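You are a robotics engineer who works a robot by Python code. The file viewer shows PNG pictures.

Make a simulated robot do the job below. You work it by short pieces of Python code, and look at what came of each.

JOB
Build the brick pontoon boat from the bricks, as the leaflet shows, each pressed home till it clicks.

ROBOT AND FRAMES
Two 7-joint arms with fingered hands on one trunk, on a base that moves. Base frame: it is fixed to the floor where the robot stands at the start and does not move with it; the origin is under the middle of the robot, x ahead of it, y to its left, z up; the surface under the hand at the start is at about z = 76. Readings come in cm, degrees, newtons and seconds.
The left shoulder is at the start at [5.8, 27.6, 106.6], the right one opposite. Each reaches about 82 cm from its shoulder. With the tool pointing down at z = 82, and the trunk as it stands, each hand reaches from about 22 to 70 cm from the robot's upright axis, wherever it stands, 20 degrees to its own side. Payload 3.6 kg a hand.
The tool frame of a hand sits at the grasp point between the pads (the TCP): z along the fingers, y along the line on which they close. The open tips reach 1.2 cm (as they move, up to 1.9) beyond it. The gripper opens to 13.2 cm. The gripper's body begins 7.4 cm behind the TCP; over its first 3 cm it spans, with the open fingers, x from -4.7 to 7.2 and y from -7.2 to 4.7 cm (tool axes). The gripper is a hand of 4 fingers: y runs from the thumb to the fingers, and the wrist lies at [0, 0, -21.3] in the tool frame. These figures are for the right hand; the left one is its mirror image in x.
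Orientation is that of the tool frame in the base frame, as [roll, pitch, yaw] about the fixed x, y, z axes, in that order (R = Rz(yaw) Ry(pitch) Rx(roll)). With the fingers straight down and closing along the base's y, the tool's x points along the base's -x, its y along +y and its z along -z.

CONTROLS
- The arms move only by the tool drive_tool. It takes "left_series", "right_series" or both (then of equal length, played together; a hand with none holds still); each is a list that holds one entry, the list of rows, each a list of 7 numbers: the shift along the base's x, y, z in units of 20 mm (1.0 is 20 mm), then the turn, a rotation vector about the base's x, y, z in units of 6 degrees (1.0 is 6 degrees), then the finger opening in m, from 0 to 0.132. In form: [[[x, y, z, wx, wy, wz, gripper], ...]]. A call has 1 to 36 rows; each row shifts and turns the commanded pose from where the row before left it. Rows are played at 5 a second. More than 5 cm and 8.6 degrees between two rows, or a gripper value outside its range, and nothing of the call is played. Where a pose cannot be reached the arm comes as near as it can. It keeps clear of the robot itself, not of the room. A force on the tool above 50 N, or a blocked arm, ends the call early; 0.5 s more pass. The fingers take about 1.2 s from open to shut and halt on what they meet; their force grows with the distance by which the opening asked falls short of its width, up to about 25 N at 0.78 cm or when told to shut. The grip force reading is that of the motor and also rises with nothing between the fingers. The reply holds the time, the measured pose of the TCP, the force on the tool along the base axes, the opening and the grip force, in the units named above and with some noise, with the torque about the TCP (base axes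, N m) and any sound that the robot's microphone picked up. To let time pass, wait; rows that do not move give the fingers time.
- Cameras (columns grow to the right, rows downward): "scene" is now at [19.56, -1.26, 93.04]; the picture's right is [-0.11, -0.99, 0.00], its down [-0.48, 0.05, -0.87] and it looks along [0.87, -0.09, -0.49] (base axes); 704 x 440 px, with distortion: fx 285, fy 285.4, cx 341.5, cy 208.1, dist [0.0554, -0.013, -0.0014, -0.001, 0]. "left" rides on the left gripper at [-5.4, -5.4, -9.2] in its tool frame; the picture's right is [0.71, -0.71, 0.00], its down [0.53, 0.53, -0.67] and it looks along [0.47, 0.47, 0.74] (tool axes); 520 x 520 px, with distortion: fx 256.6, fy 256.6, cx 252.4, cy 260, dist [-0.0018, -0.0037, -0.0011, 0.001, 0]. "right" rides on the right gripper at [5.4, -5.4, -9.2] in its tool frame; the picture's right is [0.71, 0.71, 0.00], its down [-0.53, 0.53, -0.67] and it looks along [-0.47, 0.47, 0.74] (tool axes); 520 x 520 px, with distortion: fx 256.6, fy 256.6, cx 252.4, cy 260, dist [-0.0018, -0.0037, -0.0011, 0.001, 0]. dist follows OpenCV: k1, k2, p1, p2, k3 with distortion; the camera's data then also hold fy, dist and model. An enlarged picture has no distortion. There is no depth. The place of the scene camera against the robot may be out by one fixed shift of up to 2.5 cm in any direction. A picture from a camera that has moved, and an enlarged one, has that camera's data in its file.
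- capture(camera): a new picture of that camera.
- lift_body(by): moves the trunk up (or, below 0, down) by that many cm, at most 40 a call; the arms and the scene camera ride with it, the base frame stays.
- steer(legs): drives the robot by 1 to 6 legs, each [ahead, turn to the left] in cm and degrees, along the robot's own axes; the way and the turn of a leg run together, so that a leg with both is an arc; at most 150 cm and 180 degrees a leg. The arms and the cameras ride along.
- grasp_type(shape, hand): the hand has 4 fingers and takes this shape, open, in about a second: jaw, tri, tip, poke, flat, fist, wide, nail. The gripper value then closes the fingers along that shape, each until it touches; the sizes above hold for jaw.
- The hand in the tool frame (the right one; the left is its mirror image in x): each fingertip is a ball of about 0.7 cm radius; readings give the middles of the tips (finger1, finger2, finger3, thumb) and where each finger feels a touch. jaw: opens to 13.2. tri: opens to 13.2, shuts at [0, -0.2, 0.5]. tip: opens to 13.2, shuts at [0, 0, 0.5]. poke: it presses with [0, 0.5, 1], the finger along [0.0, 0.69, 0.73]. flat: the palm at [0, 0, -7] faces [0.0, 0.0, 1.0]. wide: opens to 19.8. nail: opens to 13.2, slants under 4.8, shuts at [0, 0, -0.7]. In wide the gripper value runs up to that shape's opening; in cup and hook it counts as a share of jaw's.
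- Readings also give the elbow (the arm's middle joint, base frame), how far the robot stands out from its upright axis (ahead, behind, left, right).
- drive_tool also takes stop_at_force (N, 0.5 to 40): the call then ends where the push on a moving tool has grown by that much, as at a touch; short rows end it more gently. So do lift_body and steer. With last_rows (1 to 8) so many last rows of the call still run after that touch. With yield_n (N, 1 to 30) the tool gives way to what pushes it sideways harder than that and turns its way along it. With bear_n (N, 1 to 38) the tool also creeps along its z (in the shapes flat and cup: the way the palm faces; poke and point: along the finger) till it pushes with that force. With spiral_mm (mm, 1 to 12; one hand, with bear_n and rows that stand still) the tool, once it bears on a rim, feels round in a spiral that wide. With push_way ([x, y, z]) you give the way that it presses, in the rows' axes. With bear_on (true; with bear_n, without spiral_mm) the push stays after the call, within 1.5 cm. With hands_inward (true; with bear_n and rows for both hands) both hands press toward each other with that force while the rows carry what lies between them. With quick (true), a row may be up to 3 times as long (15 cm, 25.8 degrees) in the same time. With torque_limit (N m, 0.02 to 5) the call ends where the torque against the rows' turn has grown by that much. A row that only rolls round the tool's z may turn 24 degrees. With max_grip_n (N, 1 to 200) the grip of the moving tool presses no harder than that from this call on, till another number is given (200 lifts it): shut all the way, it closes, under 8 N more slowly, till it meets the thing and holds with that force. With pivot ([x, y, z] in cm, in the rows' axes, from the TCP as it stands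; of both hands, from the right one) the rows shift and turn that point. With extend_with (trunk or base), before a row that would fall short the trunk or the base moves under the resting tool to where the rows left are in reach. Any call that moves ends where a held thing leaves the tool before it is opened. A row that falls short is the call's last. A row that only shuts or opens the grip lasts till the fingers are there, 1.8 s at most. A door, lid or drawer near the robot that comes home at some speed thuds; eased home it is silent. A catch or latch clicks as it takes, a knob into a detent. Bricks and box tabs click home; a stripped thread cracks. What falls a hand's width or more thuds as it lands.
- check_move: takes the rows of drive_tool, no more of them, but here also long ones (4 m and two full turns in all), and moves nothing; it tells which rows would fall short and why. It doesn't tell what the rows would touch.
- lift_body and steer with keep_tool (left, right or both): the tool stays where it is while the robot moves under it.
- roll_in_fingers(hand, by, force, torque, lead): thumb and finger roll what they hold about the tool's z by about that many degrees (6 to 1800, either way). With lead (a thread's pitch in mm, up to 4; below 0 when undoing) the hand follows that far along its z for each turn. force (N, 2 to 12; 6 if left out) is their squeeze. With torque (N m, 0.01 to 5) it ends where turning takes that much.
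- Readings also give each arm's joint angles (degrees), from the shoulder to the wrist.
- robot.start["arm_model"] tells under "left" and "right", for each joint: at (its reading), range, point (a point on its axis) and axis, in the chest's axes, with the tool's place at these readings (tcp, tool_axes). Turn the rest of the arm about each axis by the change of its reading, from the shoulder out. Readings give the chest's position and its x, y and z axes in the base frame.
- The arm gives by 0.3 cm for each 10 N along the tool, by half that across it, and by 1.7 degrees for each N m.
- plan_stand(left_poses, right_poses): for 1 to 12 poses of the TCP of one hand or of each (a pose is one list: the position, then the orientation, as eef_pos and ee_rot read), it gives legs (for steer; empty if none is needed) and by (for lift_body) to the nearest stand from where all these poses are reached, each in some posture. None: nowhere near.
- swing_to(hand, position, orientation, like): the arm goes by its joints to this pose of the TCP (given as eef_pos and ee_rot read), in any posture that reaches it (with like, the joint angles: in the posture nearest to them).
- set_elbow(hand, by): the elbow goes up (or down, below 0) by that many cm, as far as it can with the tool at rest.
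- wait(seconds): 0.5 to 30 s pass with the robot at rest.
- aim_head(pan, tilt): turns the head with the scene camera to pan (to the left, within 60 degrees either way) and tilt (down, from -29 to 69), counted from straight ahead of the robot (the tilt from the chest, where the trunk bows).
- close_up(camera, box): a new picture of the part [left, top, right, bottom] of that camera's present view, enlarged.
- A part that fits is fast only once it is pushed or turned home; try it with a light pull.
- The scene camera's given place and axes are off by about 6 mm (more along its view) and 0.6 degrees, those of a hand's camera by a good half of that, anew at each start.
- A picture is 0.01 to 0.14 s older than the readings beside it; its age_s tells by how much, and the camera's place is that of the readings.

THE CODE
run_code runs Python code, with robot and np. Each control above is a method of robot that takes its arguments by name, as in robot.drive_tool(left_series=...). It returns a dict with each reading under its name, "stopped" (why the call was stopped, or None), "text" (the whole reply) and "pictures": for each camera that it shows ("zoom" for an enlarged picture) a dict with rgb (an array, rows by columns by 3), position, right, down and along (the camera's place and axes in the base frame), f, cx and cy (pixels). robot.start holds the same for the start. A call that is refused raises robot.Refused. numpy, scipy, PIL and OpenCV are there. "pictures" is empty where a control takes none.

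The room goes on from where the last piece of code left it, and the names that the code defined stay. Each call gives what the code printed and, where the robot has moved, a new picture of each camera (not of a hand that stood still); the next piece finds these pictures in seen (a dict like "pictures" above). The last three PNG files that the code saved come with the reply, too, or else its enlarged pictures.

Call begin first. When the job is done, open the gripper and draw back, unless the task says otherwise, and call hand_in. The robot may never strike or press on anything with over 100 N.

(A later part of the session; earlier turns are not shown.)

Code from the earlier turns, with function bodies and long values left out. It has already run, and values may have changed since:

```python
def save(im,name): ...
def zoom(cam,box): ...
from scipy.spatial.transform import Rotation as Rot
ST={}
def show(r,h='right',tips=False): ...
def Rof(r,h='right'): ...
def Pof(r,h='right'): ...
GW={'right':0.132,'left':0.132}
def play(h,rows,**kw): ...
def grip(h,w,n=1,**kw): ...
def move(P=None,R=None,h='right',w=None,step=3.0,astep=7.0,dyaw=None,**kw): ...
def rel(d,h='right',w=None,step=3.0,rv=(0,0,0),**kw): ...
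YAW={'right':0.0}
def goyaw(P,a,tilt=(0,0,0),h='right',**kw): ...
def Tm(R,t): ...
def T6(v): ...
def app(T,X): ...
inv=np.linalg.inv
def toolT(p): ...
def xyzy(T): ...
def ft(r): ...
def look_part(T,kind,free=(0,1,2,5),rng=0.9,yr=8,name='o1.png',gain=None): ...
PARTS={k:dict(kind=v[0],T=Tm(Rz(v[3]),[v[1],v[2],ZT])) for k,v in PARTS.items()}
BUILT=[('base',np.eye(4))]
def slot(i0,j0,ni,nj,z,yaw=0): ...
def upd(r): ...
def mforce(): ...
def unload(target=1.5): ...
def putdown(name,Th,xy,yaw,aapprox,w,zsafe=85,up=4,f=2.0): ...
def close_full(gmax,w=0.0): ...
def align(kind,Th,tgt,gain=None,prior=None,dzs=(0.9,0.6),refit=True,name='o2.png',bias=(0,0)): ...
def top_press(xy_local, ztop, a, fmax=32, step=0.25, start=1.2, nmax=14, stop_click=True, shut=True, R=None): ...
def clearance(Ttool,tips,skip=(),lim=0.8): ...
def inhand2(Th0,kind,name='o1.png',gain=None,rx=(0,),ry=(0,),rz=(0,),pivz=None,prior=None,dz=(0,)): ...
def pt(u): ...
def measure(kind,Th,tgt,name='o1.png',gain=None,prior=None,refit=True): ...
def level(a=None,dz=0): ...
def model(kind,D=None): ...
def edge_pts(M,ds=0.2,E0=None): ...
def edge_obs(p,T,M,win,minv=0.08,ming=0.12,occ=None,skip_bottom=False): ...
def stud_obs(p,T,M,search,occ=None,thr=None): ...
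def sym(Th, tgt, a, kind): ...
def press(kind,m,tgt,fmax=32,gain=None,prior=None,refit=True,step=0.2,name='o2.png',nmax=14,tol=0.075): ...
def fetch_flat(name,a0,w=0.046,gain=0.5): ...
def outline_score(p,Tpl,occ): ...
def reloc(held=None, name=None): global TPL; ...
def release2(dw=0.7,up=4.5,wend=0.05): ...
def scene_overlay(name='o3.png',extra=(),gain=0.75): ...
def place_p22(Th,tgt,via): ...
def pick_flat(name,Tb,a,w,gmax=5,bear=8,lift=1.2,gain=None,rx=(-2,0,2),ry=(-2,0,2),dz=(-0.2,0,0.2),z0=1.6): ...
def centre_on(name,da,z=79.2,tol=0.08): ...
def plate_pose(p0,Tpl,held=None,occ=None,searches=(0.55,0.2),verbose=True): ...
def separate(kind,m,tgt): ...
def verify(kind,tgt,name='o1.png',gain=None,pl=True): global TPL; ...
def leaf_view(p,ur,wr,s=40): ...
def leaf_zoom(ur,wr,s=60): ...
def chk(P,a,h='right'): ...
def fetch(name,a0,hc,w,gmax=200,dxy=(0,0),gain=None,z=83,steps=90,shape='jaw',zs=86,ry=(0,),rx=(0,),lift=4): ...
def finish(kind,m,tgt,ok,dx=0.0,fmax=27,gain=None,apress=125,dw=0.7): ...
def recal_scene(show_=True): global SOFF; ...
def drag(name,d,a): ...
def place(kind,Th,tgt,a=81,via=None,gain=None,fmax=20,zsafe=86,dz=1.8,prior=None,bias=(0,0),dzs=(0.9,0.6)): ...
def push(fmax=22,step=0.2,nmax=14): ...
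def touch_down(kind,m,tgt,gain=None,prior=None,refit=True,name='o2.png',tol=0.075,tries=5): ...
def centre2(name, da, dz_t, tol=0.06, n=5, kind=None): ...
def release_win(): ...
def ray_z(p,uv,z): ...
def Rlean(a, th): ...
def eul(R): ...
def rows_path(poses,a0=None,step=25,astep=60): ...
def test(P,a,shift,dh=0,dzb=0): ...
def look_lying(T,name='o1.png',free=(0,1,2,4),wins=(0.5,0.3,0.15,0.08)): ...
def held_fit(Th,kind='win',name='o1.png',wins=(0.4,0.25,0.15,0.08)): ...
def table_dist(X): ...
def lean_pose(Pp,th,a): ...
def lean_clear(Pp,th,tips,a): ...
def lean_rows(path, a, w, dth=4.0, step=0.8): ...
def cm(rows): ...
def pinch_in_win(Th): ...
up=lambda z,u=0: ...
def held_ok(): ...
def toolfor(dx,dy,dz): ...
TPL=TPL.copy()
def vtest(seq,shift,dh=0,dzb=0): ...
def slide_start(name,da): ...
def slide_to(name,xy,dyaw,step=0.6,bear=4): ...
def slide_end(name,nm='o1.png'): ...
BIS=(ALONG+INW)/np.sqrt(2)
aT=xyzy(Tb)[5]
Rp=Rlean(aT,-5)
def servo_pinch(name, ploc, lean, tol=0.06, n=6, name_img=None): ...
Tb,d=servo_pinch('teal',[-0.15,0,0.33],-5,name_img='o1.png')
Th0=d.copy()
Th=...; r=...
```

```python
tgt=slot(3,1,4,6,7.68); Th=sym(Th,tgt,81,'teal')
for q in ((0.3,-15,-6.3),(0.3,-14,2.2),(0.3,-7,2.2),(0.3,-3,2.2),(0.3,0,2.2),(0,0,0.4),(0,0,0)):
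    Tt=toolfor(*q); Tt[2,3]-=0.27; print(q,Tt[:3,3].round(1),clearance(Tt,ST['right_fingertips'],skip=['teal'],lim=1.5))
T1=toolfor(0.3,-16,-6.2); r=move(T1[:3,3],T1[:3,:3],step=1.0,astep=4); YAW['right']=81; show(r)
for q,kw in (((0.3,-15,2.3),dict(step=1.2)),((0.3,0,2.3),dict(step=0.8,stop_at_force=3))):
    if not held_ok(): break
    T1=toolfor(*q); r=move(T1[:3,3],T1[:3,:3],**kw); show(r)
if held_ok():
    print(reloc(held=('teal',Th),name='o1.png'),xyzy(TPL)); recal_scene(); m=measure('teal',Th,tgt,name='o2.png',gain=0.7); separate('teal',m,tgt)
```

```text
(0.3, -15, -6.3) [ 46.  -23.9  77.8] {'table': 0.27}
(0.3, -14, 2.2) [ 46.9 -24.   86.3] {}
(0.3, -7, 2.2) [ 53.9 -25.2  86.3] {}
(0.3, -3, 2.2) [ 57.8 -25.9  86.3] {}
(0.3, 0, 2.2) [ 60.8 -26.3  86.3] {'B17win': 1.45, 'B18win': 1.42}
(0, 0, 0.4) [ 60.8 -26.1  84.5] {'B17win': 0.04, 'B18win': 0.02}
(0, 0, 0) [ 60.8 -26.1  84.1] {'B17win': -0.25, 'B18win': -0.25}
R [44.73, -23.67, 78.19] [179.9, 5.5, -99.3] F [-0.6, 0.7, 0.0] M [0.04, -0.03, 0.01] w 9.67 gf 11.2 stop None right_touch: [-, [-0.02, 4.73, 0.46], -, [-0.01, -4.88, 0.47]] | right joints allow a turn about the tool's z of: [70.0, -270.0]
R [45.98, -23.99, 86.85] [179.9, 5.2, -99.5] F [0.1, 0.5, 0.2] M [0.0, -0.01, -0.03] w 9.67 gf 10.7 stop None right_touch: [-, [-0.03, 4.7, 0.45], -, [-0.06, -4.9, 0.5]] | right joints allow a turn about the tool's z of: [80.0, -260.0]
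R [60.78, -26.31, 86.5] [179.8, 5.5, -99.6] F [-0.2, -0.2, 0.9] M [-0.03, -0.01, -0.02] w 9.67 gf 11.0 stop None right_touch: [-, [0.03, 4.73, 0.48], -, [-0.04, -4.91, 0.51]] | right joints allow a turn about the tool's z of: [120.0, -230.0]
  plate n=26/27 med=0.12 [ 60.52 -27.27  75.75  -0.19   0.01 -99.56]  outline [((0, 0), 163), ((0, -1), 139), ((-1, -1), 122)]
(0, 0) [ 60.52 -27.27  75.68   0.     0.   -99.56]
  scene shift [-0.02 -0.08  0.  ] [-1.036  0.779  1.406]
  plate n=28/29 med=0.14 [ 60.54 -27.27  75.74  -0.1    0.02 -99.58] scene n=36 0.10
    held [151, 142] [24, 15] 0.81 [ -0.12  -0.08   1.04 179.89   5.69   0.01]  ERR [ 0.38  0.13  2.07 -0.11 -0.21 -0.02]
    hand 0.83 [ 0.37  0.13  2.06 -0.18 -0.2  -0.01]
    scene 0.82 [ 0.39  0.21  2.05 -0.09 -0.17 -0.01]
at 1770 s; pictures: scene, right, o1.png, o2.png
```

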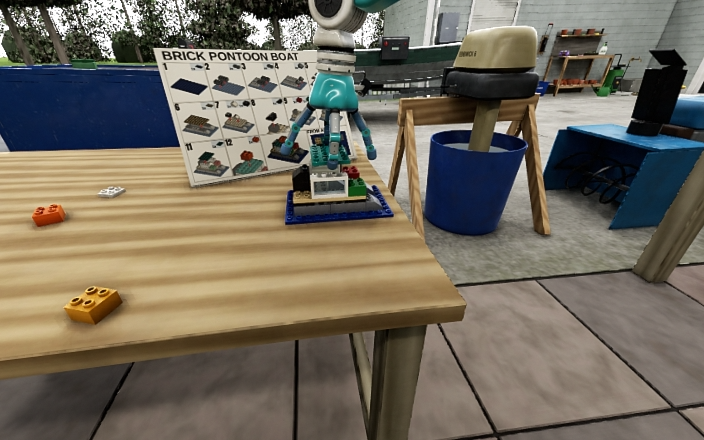

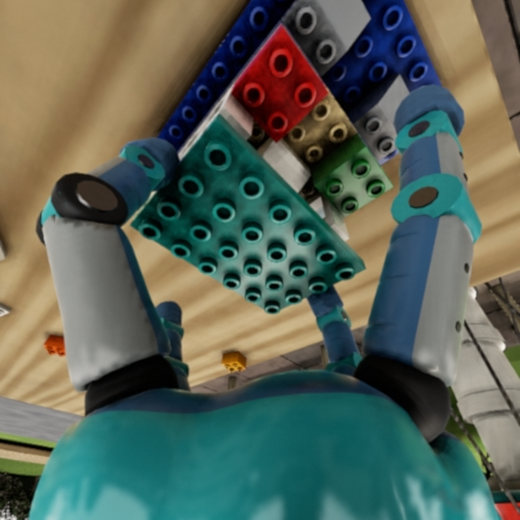

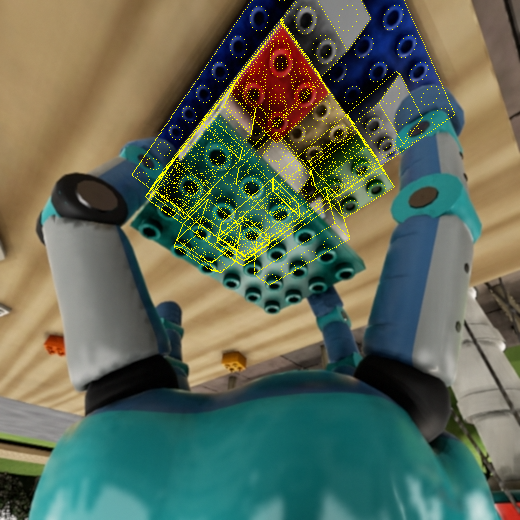

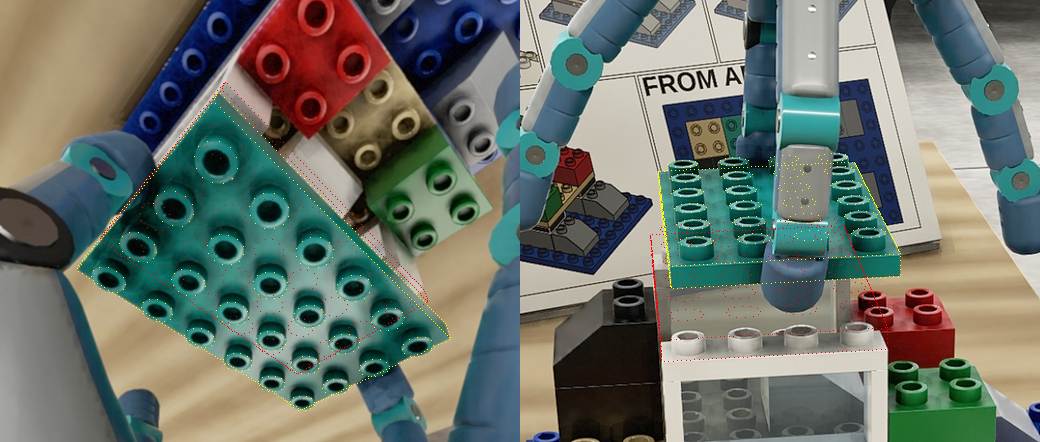

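```python
m,ok=align('teal',m['Th'],tgt,gain=0.7,bias=(0.1,0),dzs=(1.1,0.65)); print(ok); separate('teal',m,tgt)
if held_ok() and np.hypot(*m['err'][:2])<0.15:
    m,ok=touch_down('teal',m,tgt,gain=0.7); print(ok); separate('teal',m,tgt); ft(ST['last'])
```

```text
plate n=28/29 med=0.13 [ 60.53 -27.27  75.74  -0.1    0.02 -99.57] scene n=36 0.11
    held [151, 141] [24, 15] 0.8 [ -0.12  -0.08   1.04 179.89   5.7    0.01]  ERR [ 0.38  0.14  2.07 -0.11 -0.22 -0.03]
  plate n=22/27 med=0.14 [ 60.6  -27.37  75.58  -0.2    0.01 -99.57] scene n=33 0.08
    held [151, 140] [24, 15] 0.84 [ -0.12  -0.08   1.03 179.88   5.56   0.06]  ERR [ 0.07 -0.07  1.16 -0.12 -0.08 -0.07]
  plate n=21/24 med=0.14 [ 60.5  -27.15  75.62  -0.15   0.02 -99.51] scene n=33 0.10
    held [152, 138] [24, 15] 0.85 [ -0.12  -0.09   1.03 179.92   5.67   0.03]  ERR [ 0.02  0.06  0.63  0.47  0.21 -0.06]
True
    hand 0.86 [ 0.01  0.05  0.62  0.41  0.25 -0.02]
    scene 0.86 [ 0.02  0.04  0.64  0.44  0.25 -0.11]
  plate n=18/23 med=0.14 [ 60.69 -27.17  75.7   -0.09   0.08 -99.62] scene n=32 0.10
    held [151, 129] [24, 14] 0.86 [ -0.14  -0.06   0.97 179.54   5.77  -0.01]  ERR [-0.   -0.    0.35  0.02  0.16  0.09]
    F [-0.7, 1.6, 2.7] True
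True
    hand 0.87 [-0.01 -0.01  0.34  0.04  0.11  0.11]
    scene 0.92 [0.   0.08 0.33 0.   0.11 0.1 ]
[[7.62, 0.05, 0.41], [0.08, 5.14, 0.53], [-7.52, 0.07, 0.4], [0.0, -5.21, 0.48]] 9.66 10.7 [None, [0.01, 4.75, 0.52], None, [0.06, -4.91, 0.5]]
at 1775 s; pictures: scene, right, o2.png
```

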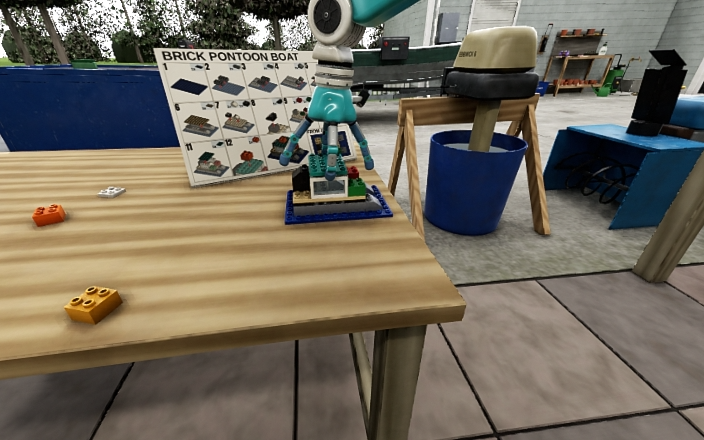

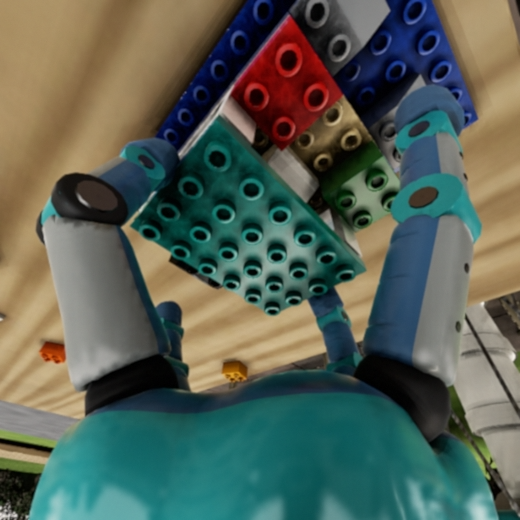

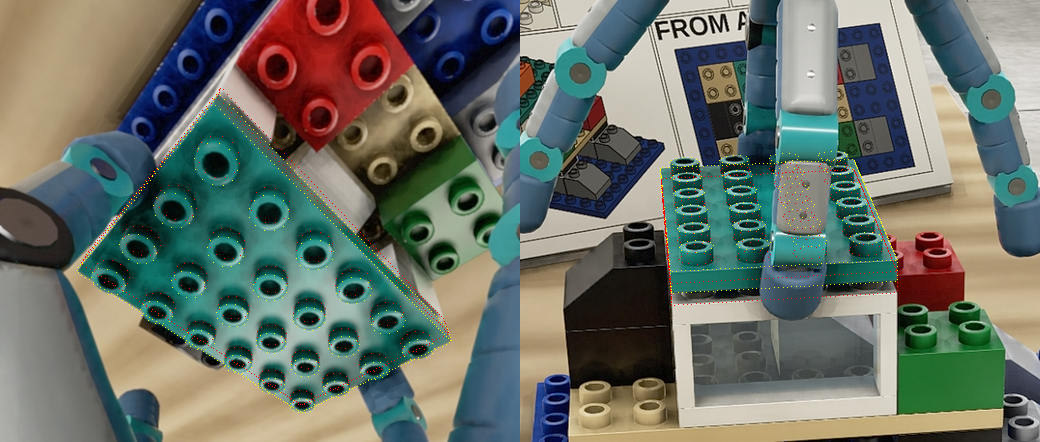

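```python
F=unload(0.6); r=rel([F[0]/70,F[1]/70,0.0]); print(mforce())
r=play('right',[[0,0,0,0,0,0,x] for x in (0.098,0.102,0.106)]+[[0,0,0,0,0,0,0.106]]*5); ft(r); print(r.get('right_mean force'))
r=rel([0,0,1.8],step=0.3,stop_at_force=3); show(r)
if not r['stopped']:
    r=rel([0,0,3.5],step=1.2); r=level(81,0.5); r=upd(robot.grasp_type(shape='jaw',hand='right')); GW['right']=0.132
    r=goyaw(app(TPL,[tgt[0,3],tgt[1,3],8.73+5.5]),125,w=0.1); print(reloc(held=('teal',inv(Tm(Rof(ST),Pof(ST)))@TPL@tgt))); e=verify('teal',tgt,name='o3.png'); print(xyzy(TPL))
```

```text
unloaded [0.77 0.41 0.74]
[0.87 0.46 1.05]
[[9.56, -0.04, -0.79], [0.03, 5.92, 0.51], [-9.13, -0.01, -0.49], [0.01, -5.9, 0.61]] 10.51 0.2 None
[0.1, -0.09, 0.38]
R [60.78, -25.89, 86.44] [-179.6, 5.9, -99.5] F [0.3, -1.1, 0.1] M [0.02, -0.03, 0.01] w 10.51 gf 0.1 stop None right joints allow a turn about the tool's z of: [110.0, -230.0]
  plate n=21/24 med=0.14 [ 60.59 -27.44  75.68  -0.01  -0.16 -99.56]  outline [((0, 0), 270), ((-1, 0), 191), ((0, -1), 175)]
(0, 0)
  plate n=21/23 med=0.13 [ 60.59 -27.45  75.68  -0.01  -0.18 -99.54]
    verify 32 [24, 4] 0.54 [ 0.   -0.18  0.05 -1.81  0.34 -0.16] corner gaps [ 0.22 -0.09  0.18 -0.12]
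[ 60.59 -27.45  75.68   0.     0.   -99.54]
at 1788 s; pictures: scene, right, o3.png
```

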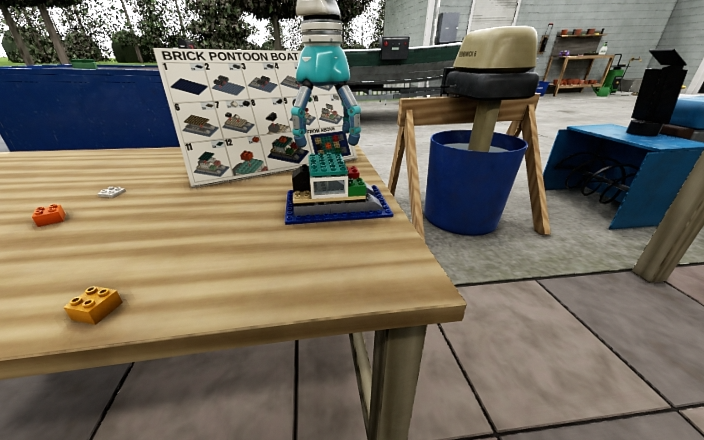

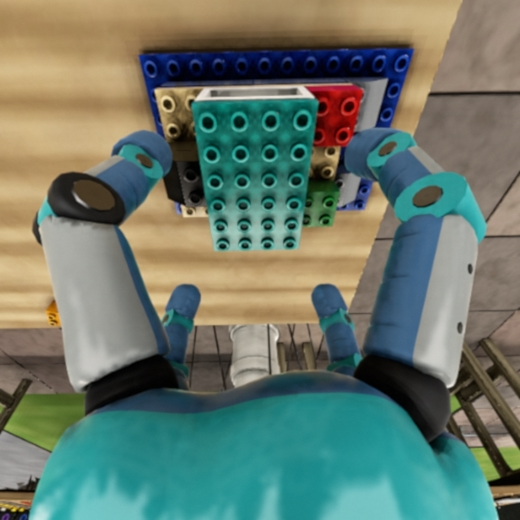

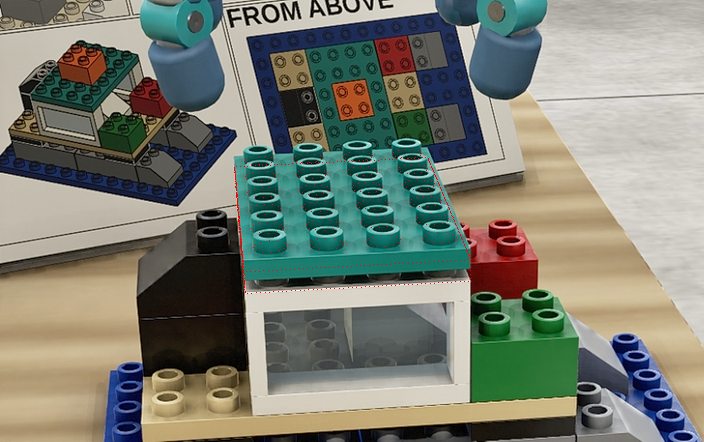

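```python
tg2=tgt@T6(np.array([0,0,0.35,0,0,0.])); e=verify('teal',tg2,name='o1.png')
if np.hypot(e[0],e[1])<0.1 and abs(e[2])<0.1:
    ok=top_press(app(tgt,[0,0,0])[:2],7.68+0.64+0.41,125+45,fmax=30); print(ok)
    r=rel([0,0,3],w=0.1); r=goyaw(app(TPL,[tgt[0,3],tgt[1,3],8.73+5.5]),125,w=0.1); e=verify('teal',tgt,name='o3.png'); print(xyzy(TPL))
```

```text
plate n=21/23 med=0.14 [ 60.59 -27.44  75.68  -0.01  -0.19 -99.54]
    verify 32 [24, 24] 0.89 [-0.01  0.01  0.01  0.03  0.13  0.03] corner gaps [ 0.01  0.02 -0.    0.  ]
  touch at 1.96 [1.4, 0.0, 0.7] True
  ** SOUND 1805.4 heard: click
  press [(5.7, 1.93), (9.2, 1.91), (14.0, 1.82), (17.5, 1.8), (17.4, 1.68), (19.1, 1.57)] [-1.83 -1.43 19.15] 
[[0.54, -0.02, 0.6], [0.07, 0.53, 0.6], [-0.49, -0.07, 0.69], [-0.01, -0.42, 0.54]] 0.01 25.2 None
True
  plate n=18/20 med=0.11 [ 60.7  -27.32  75.6    0.04  -0.02 -99.53]
    verify 33 [24, 24] 0.92 [-0.    0.    0.01 -0.1   0.05  0.03] corner gaps [ 0.02  0.    0.01 -0.  ]
[ 60.7  -27.32  75.68   0.     0.   -99.53]
at 1810 s; pictures: scene, o1.png, o3.png
```

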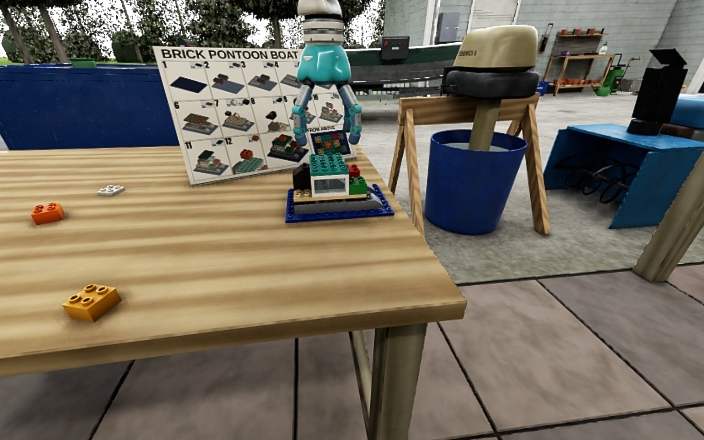

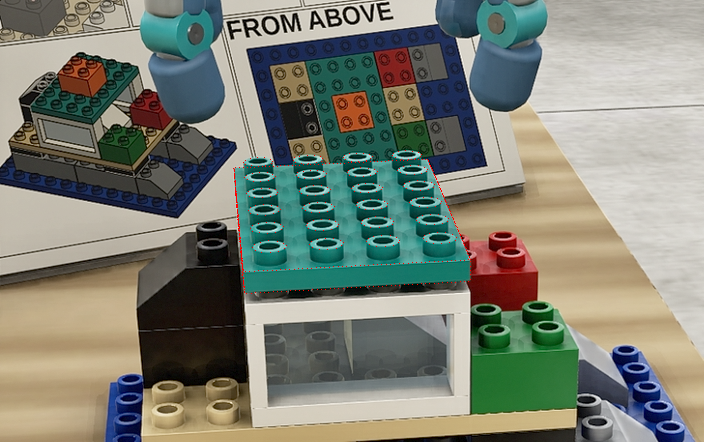

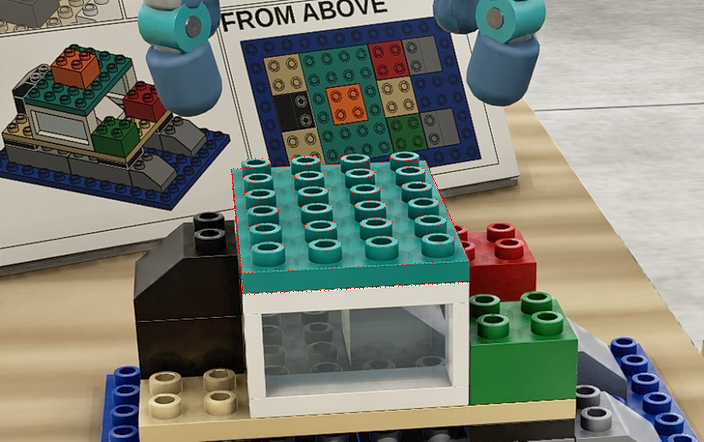

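```python
BUILT.append(('teal',tgt))
for yy in (3.2,-3.2):
    ok=top_press([tgt[0,3],yy],8.73,170,fmax=16); print(yy,ok)
r=rel([0,0,3.5],w=0.1); r=goyaw(app(TPL,[tgt[0,3],tgt[1,3],8.73+5.5]),125,w=0.1); e=verify('teal',tgt,name='o3.png'); print(xyzy(TPL))
To=PARTS['or']['T']
for s,dzb in ((18,0),(20,0),(23,0),(20,-3),(23,-3)):
    print(s,dzb,vtest([([60,0,86],115),(np.r_[To[:2,3],83],109),(np.r_[To[:2,3],77.8],109),(np.r_[To[:2,3],82],109),([60,-10,86],81),([61,-15,90],81),([61,-25.7,90],81),([61,-25.7,86],81)],(s,0),dzb=dzb))
```

```text
touch at 1.68 [-1.4, 0.7, 2.3] True
  press [(5.5, 1.67), (10.5, 1.64), (14.1, 1.64), (17.3, 1.52)] [-0.73 -1.28 17.3 ] 
[[0.62, 0.02, 0.54], [-0.01, 0.5, 0.52], [-0.63, -0.01, 0.61], [0.0, -0.37, 0.54]] 0.0 25.0 None
3.2 False
  touch at 1.73 [-0.3, -2.0, 3.0] True
  press [(6.0, 1.72), (10.0, 1.71), (14.8, 1.61), (18.9, 1.61)] [-2.72 -2.84 18.92] 
[[0.62, 0.02, 0.54], [-0.01, 0.5, 0.52], [-0.54, 0.07, 0.42], [0.0, -0.37, 0.54]] 0.0 24.9 None
-3.2 False
  plate n=20/24 med=0.11 [ 60.53 -27.5   75.72  -0.12  -0.15 -99.62]
    verify 32 [24, 24] 0.92 [-0.   -0.    0.01 -0.1   0.03  0.03] corner gaps [ 0.02  0.    0.02 -0.  ]
[ 60.53 -27.5   75.68   0.     0.   -99.62]
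18 0 right hand would fall short: row 2, 3, 4 (row 2: the arm is stretched; short by 3.9 cm and 1.0 degrees; another posture of the arm reaches the last pose; with extend_with
20 0 right hand would fall short: row 2, 3, 4 (row 2: the arm is stretched; short by 1.9 cm and 0.0 degrees; another posture of the arm reaches the last pose; with extend_with
23 0 every row is in reach
20 -3 right hand would fall short: row 2, 3, 4 (row 2: the arm is stretched; short by 1.5 cm and 0.0 degrees; another posture of the arm reaches the last pose; with extend_with
23 -3 every row is in reach
at 1839 s; pictures: scene, o3.png
```

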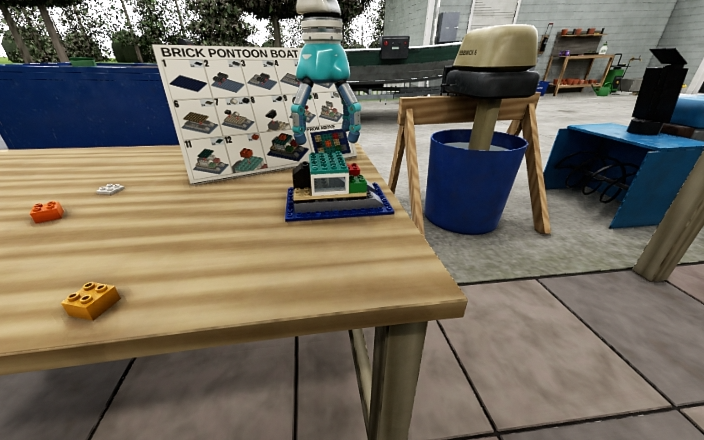

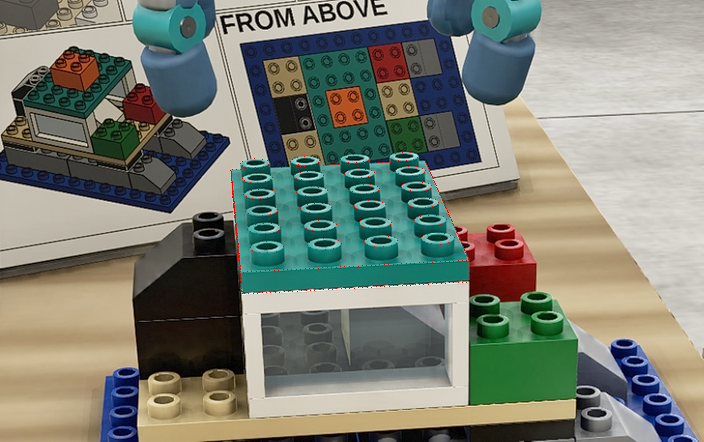

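```python
CIRC=True; THR=0.35
r=goyaw([42,-22,91],110,w=0.06); show(r)
r=upd(robot.steer(legs=[[23.3,0]])); show(r); print(r['robot x, y, heading'],r['chest position'])
r=upd(robot.aim_head(pan=-56,tilt=26))
r=goyaw(app(TPL,[-1.6,0,15]),125,w=0.1); show(r); print(reloc(name='o1.png'),xyzy(TPL)); recal_scene(); scene_overlay('o2.png')
print(chk(np.r_[To[:2,3],83],109),chk(np.r_[To[:2,3],77.8],109))
```

```text
R [41.89, -21.86, 90.84] [-179.8, 0.0, -70.1] F [0.4, -0.3, 0.0] M [0.0, 0.0, -0.03] w 5.94 gf 0.1 stop None right joints allow a turn about the tool's z of: [100.0, -240.0]
R [61.75, -10.02, 90.77] [-179.8, 0.0, -70.3] F [-0.2, -0.4, -0.8] M [0.02, 0.02, -0.03] w 5.94 gf 0.1 stop None 
[13.23, -2.13, 31.3] [13.84, -1.8, 113.25]
R [60.66, -25.79, 90.77] [180.0, -0.2, -54.8] F [0.3, 0.8, 0.0] M [-0.01, -0.02, 0.0] w 9.93 gf 0.0 stop None right joints allow a turn about the tool's z of: [140.0, -200.0]
  plate n=49/51 med=0.08 [ 60.48 -27.36  75.71  -0.04   0.02 -99.63]  outline [((0, 0), 216), ((-1, 0), 139), ((1, 0), 130)]
(0, 0) [ 60.48 -27.36  75.68   0.     0.   -99.63]
  scene shift [-0. -0.  0.] [-1.036  0.779  1.406]
  scene 38 0.15
[69.425 20.639 83.   ] 109 every row is in reach
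[69.425 20.639 77.8  ] 109 every row is in reach
True True
at 1846 s; pictures: scene, right, left, o1.png, o2.png
```

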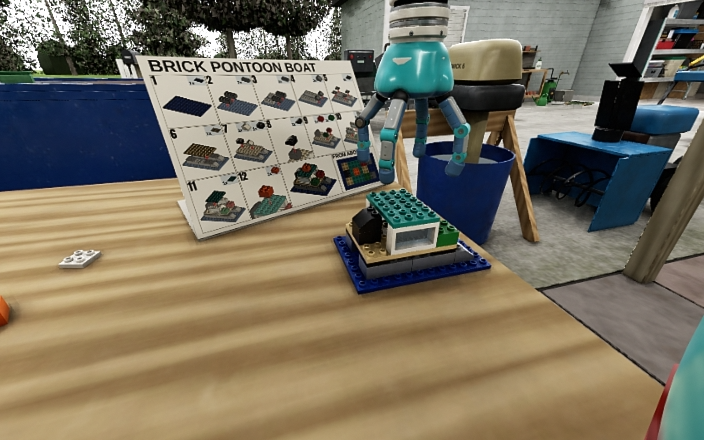

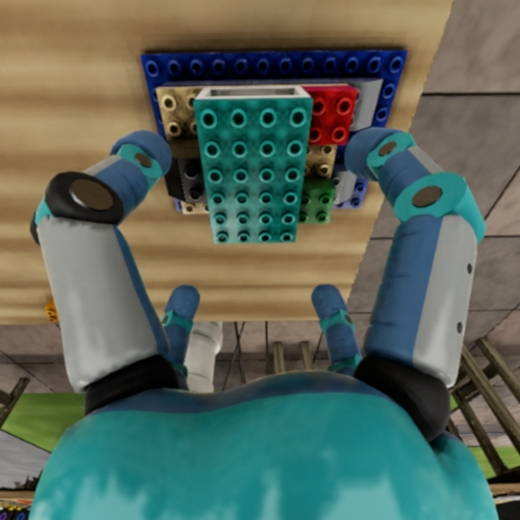

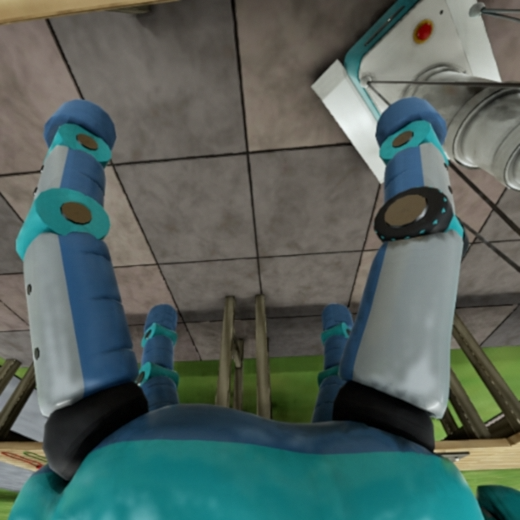

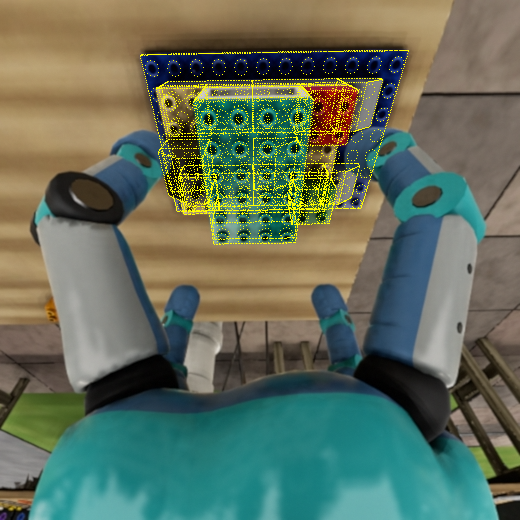

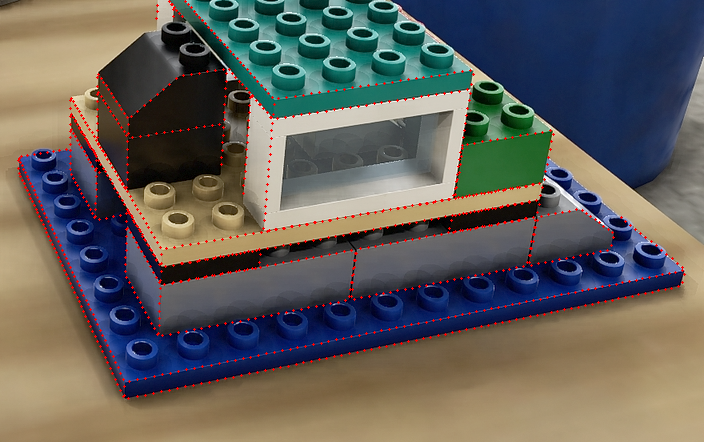

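```python
r=goyaw([60,-5,89],110,w=0.06); r=goyaw([64,8,85],109); show(r)
Th=fetch('or',109,1.6,0.046,gmax=18,z=82.5,zs=84.5,lift=2.5); show(ST['last'])
```

```text
R [64.06, 8.22, 85.17] [180.0, 0.2, -70.6] F [-0.1, 0.6, -1.0] M [0.02, 0.03, 0.01] w 5.93 gf 0.1 stop None right joints allow a turn about the tool's z of: [90.0, -240.0]
b22 {'ne': [204], 'ns': [4], 'med': 0.056, 'inl': 0.97}
[69.35 21.16 75.64  0.    0.   17.74]
or yaw 107.74 {'table': 0.58}
R [69.09, 20.93, 78.08] [-179.9, 0.2, -72.5] F [-0.3, 0.4, -0.5] M [0.01, -0.01, -0.05] w 4.54 gf 0.1 stop None right hand out of reach, approached as far as the arm can: row 1 (row 1: the arm is stretched; short by 0.4 cm and 0.0 degrees) | right joints allow a turn about the tool's z of: [130.0, -210.0]
[[1.97, -0.02, 0.33], [0.03, 1.96, 0.5], [-1.88, 0.03, 0.52], [0.0, -1.88, 0.36]] 2.83 18.2 [[1.59, 0.02, 0.32], [0.05, 1.6, 0.62], [-1.49, 0.03, 0.53], [-0.04, -1.62, 0.41]]
[[1.97, -0.02, 0.33], [0.03, 1.96, 0.5], [-1.88, 0.03, 0.52], [0.0, -1.88, 0.36]] 2.83 18.2 [[1.53, 0.0, 0.38], [0.02, 1.62, 0.55], [-1.49, -0.01, 0.46], [-0.05, -1.66, 0.35]]
in hand 133.3 [4] 0.95 [  0.03   0.04   2.36 179.7    0.26 -90.09] change [-0.36 -0.16  0.08 -0.1  -0.36 -0.14]
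R [69.14, 20.99, 80.55] [-179.8, 0.2, -72.5] F [-0.1, 0.1, 0.1] M [0.0, -0.01, 0.0] w 2.83 gf 17.9 stop None left_mean force: [0.14, 0.03, -0.32] | right_mean force: [0.12, -0.25, -0.35] | right_touch: [[1.59, -0.04, 0.38], [0.05, 1.65, 0.45], [-1.48, 0.0, 0.46], [0.02, -1.58, 0.3]]
at 1864 s; pictures: scene, right, o1.png
```

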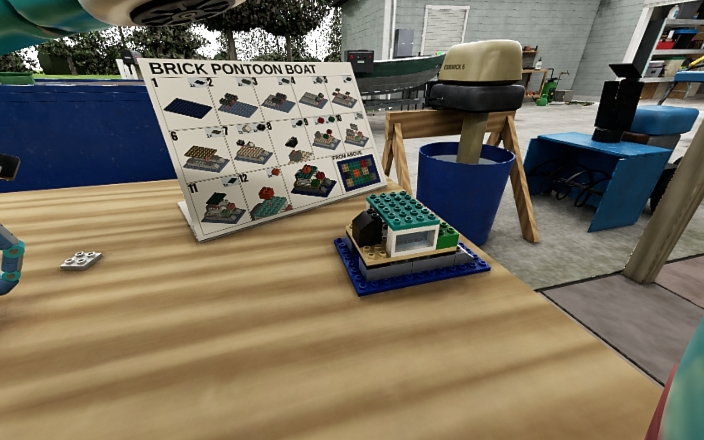

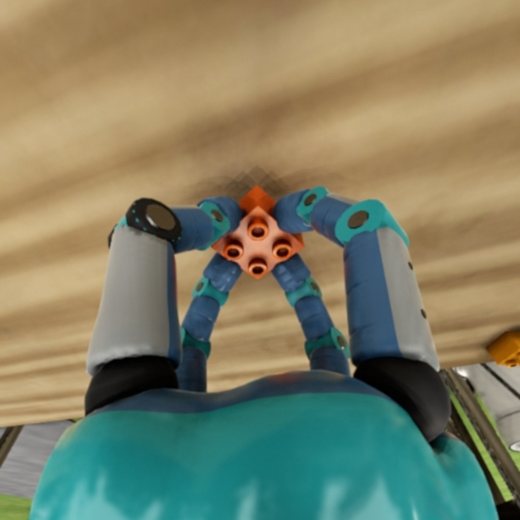

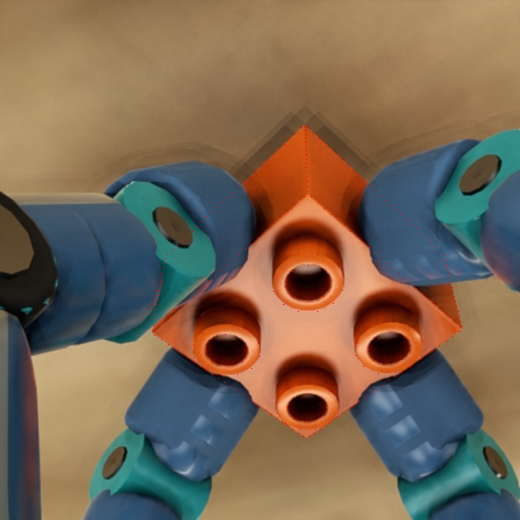

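```python
r=rel([0,0,-1.2],step=0.5); Tn=putdown('or',Th,[60,-2],80.4,81,0.046,zsafe=79.0,up=3)
if Tn is not None:
    Tb,d=centre2('or',0,4.0,tol=0.1,n=2) if abs(xyzy(Tn)[5]-80)<10 else (None,None)
    print(xyzy(PARTS['or']['T']),YAW)
```

```text
yaw 170.30629566990416
R [60.1, -1.85, 77.96] [180.0, 0.4, -9.3] F [0.3, -0.4, 1.6] M [0.01, -0.02, -0.01] w 2.82 gf 17.8 stop stopped in row 8 (right hand): the force on the tool changed by as much as was asked; the commanded pose now lies on the row's line, as far along as the tool got right_touch: [[1.69, 0.02, 0.36], [0.05, 1.61, 0.51], [-1.5, -0.03, 0.45], [-0.01, -1.64, 0.52]] | right joints allow a turn about the tool's z of: [150.0, -190.0] | stopped in row 8 (right hand): the force on the tool changed by as much as was asked; the commanded pose now lies on the row's line, as far along as the tool got
down at [60.1  -1.9  75.6   0.1  -0.26 80.79]
[[2.92, -0.01, 0.54], [0.04, 2.89, 0.51], [-2.95, 0.02, 0.47], [-0.06, -3.05, 0.51]] 4.72 0.0 None
b22 {'ne': [164], 'ns': [4], 'med': 0.043, 'inl': 0.96}
[60.1  -2.   75.58  0.    0.   80.89]
  in tool [  0.15   0.02   5.33 179.6    0.1  -90.19] e [ 0.11 -0.04 -1.33] -89.81
b22 {'ne': [180], 'ns': [4], 'med': 0.052, 'inl': 0.97}
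[60.16 -1.92 75.74  0.    0.   80.66]
  in tool [  -0.04    0.08    4.19  179.97   -0.2  -171.06] e [-0.08  0.06 -0.19] -8.94
[60.16 -1.92 75.74  0.    0.   80.66] {'right': np.float64(170.30629566990416)}
at 1883 s; pictures: scene, right, 3839_zoom.png, 3843_zoom.png
```

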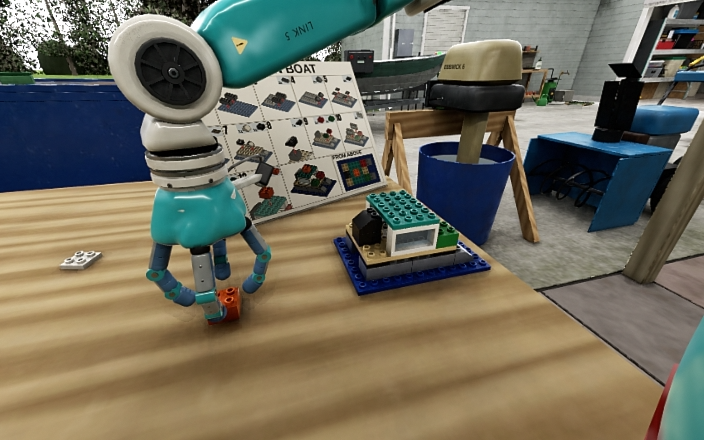

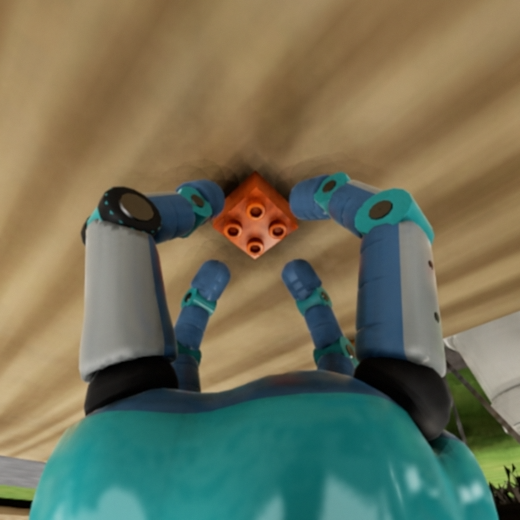

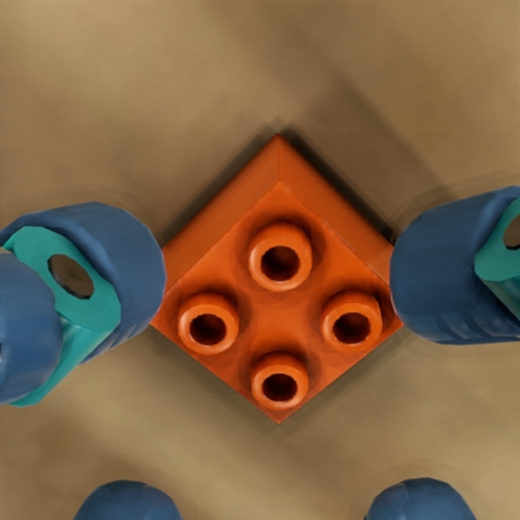

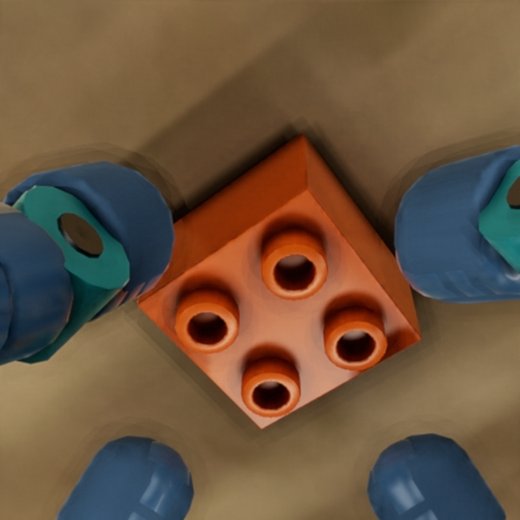

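```python
YAW['right']=81
Tb,d=centre2('or',0,2.1,n=6)
r=close_full(18); r=rel([0,0,1.5],step=0.5); r=upd(robot.wait(seconds=1.5)); ft(r); PARTS['or']['used']=True
Th=inhand2(d,'b22',name=None)
tgt=slot(4,3,2,2,8.32); Th=sym(Th,tgt,81,'b22')
for q,kw in (((-14,0,-6.5),dict(step=1.5)),((-13,0,2.0),dict(step=1.5)),((0,0,2.0),dict(step=0.9,stop_at_force=3))):
    if not held_ok(): break
    T1=toolfor(*q); r=move(T1[:3,3],T1[:3,:3],**kw); show(r)
if held_ok():
    print(reloc(held=('b22',Th)),xyzy(TPL)); m,ok=align('b22',Th,tgt); print(ok); separate('b22',m,tgt)
```

```text
b22 {'ne': [166], 'ns': [4], 'med': 0.038, 'inl': 0.98}
[60.01 -1.87 75.71  0.    0.   80.6 ]
  in tool [   0.03   -0.05    3.99  179.89   -0.3  -179.  ] e [ 0.04 -0.01 -1.89] -1.0
b22 {'ne': [206], 'ns': [4], 'med': 0.034, 'inl': 0.98}
[60.25 -1.96 75.69  0.    0.   80.51]
  in tool [  0.1   -0.03   2.25 179.7   -0.2  179.99] e [ 0.01 -0.09 -0.15] 0.01
b22 {'ne': [207], 'ns': [4], 'med': 0.036, 'inl': 0.99}
[60.21 -1.88 75.64  0.    0.   80.55]
  in tool [  0.     0.01   2.09 179.7   -0.2  179.95] e [-0.02  0.01  0.01] 0.05
[[1.98, -0.05, 0.4], [-0.02, 1.92, 0.36], [-1.91, -0.08, 0.4], [-0.01, -1.84, 0.5]] 2.99 17.4 [[1.76, 0.05, 0.37], [-0.06, 1.56, 0.36], [-1.57, -0.08, 0.47], [0.0, -1.6, 0.39]]
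[[1.98, -0.05, 0.4], [-0.02, 1.92, 0.36], [-1.91, -0.08, 0.4], [-0.01, -1.84, 0.5]] 2.99 18.3 [[1.7, -0.01, 0.34], [0.08, 1.63, 0.43], [-1.47, -0.02, 0.44], [-0.06, -1.6, 0.36]]
in hand 139.5 [4] 0.96 [   0.08    0.03    1.97 -180.     -0.49 -179.74] change [-0.08  0.02  0.12  0.31  0.29 -0.3 ]
R [62.99, -11.88, 79.53] [179.7, 0.2, -99.5] F [-0.3, 0.2, 0.6] M [0.0, -0.01, 0.03] w 2.99 gf 17.6 stop None right_touch: [[1.68, -0.04, 0.36], [0.04, 1.6, 0.44], [-1.49, -0.05, 0.43], [0.0, -1.57, 0.42]] | right joints allow a turn about the tool's z of: [70.0, -270.0]
R [63.0, -13.12, 87.89] [-179.6, 0.6, -99.2] F [0.0, 1.0, 0.0] M [-0.05, -0.01, 0.01] w 2.99 gf 18.0 stop None right_touch: [[1.68, 0.02, 0.4], [0.04, 1.61, 0.4], [-1.5, -0.02, 0.41], [-0.07, -1.57, 0.4]] | right joints allow a turn about the tool's z of: [70.0, -260.0]
R [60.75, -25.55, 88.09] [179.8, 0.6, -99.3] F [-0.1, 0.0, -0.6] M [0.02, -0.02, 0.01] w 2.99 gf 17.8 stop None right_touch: [[1.77, 0.02, 0.33], [0.01, 1.66, 0.38], [-1.54, -0.03, 0.42], [-0.02, -1.56, 0.38]] | right joints allow a turn about the tool's z of: [90.0, -250.0]
  plate n=41/43 med=0.10 [ 60.49 -27.42  75.66  -0.25   0.05 -99.65]  outline [((0, 0), 144), ((0, -1), 135), ((-1, -1), 105)]
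(0, 0) [ 60.49 -27.42  75.68   0.     0.   -99.65]
  plate n=41/43 med=0.11 [ 60.5  -27.42  75.66  -0.25   0.05 -99.46] scene n=38 0.14
    held [147, 138] [4, 3] 0.94 [   0.09    0.03    1.96 -179.83    0.75    0.18]  ERR [-0.23 -0.09  2.2   0.12 -0.1   0.08]
  plate n=38/39 med=0.12 [ 60.51 -27.36  75.81  -0.25   0.06 -99.47] scene n=36 0.11
    held [151, 138] [4, 3] 0.95 [   0.09    0.03    1.96 -179.9     0.66    0.22]  ERR [ 0.09 -0.    0.88  0.06 -0.02  0.05]
  plate n=38/39 med=0.11 [ 60.59 -27.45  75.64  -0.16   0.15 -99.47] scene n=36 0.13
    held [147, 137] [4, 3] 0.96 [   0.09    0.03    1.96 -179.87    0.65    0.22]  ERR [-0.08  0.    0.69  0.08 -0.    0.06]
  plate n=37/39 med=0.13 [ 60.52 -27.4   75.67  -0.16   0.15 -99.46] scene n=36 0.12
    held [147, 136] [4, 3] 0.95 [   0.09    0.03    1.96 -179.85    0.43    0.27]  ERR [0.03 0.04 0.54 0.11 0.22 0.  ]
True
    hand 0.97 [ 0.04  0.05  0.55  0.2   0.32 -0.02]
    scene 0.93 [ 0.11  0.17  0.47 -0.08 -0.03 -0.37]
at 1905 s; pictures: scene, right, o2.png
```

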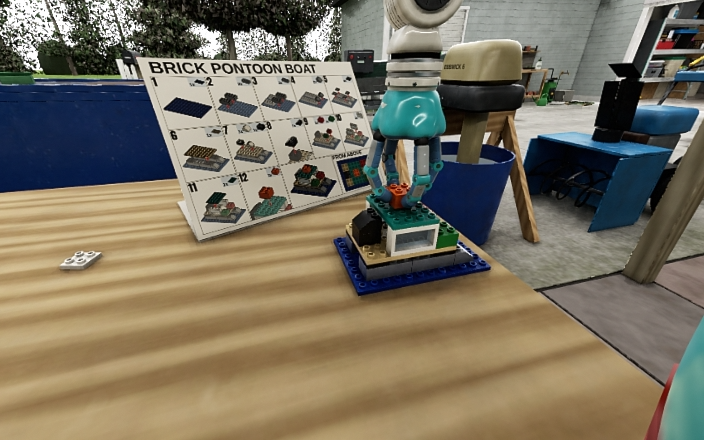

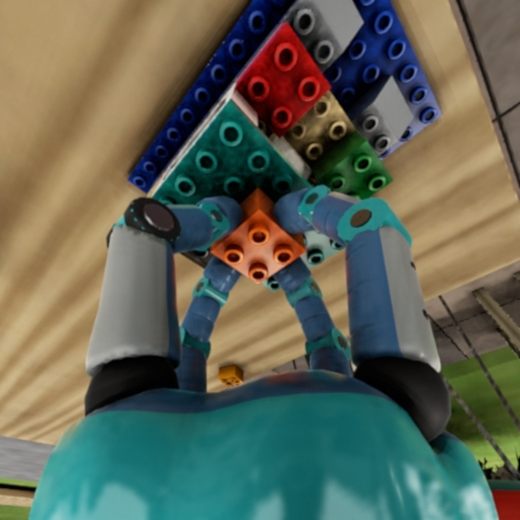

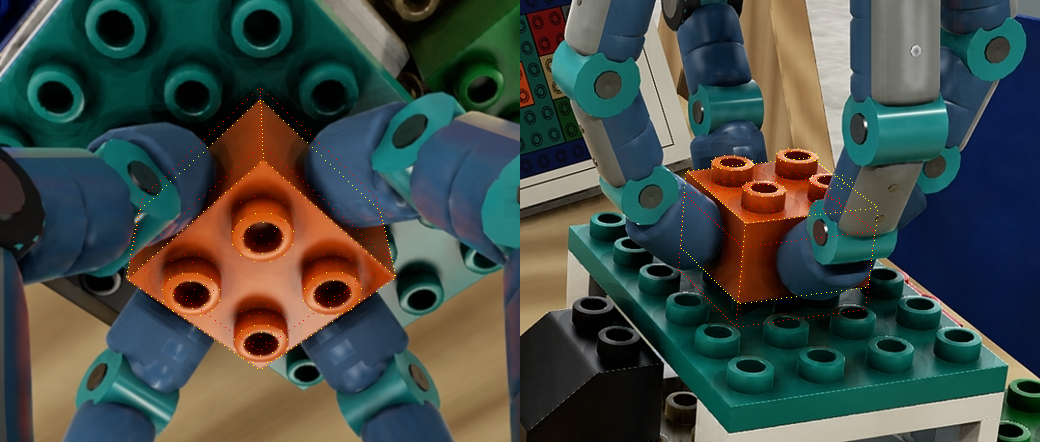

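```python
m,ok=press('b22',m,tgt,fmax=16); print(ok); ft(ST['last'])
```

```text
plate n=36/39 med=0.11 [ 60.62 -27.42  75.69  -0.13  -0.04 -99.65] scene n=36 0.12
    held [149, 136] [4, 3] 0.95 [  0.08   0.04   1.95 179.56   0.34   0.31]  ERR [-0.01  0.11  0.41 -0.51  0.3  -0.05]
    F [0.9, 0.0, 1.3] True
  plate n=37/39 med=0.10 [ 60.52 -27.3   75.72  -0.28   0.04 -99.55] scene n=35 0.12
    held [148, 138] [4, 3] 0.94 [   0.08    0.04    1.95 -179.98    0.4     0.23]  ERR [-0.   -0.01  0.33 -0.01  0.26  0.03]
    F [0.1, 1.2, 1.3] True
  ** SOUND 1915.0 heard: click
  press [(6.1, 86.29), (9.0, 86.17), (9.6, 86.06), (11.8, 85.94)] [-1.61 -1.22 11.78] 
  plate n=36/39 med=0.12 [ 60.53 -27.42  75.73  -0.13   0.03 -99.62] scene n=33 0.12
    held [130, 90] [4, 3] 0.95 [   0.09    0.04    1.89 -179.98    0.59    0.4 ]  ERR [-0.01 -0.01 -0.    0.15 -0.03 -0.17]
True
[[1.98, -0.05, 0.4], [-0.06, 2.05, 0.46], [-1.91, -0.08, 0.4], [-0.01, -1.84, 0.5]] 3.01 18.1 [[1.73, 0.03, 0.39], [-0.06, 1.62, 0.41], [-1.53, -0.09, 0.47], [-0.04, -1.65, 0.41]]
at 1916 s; pictures: scene, right, o2.png
```

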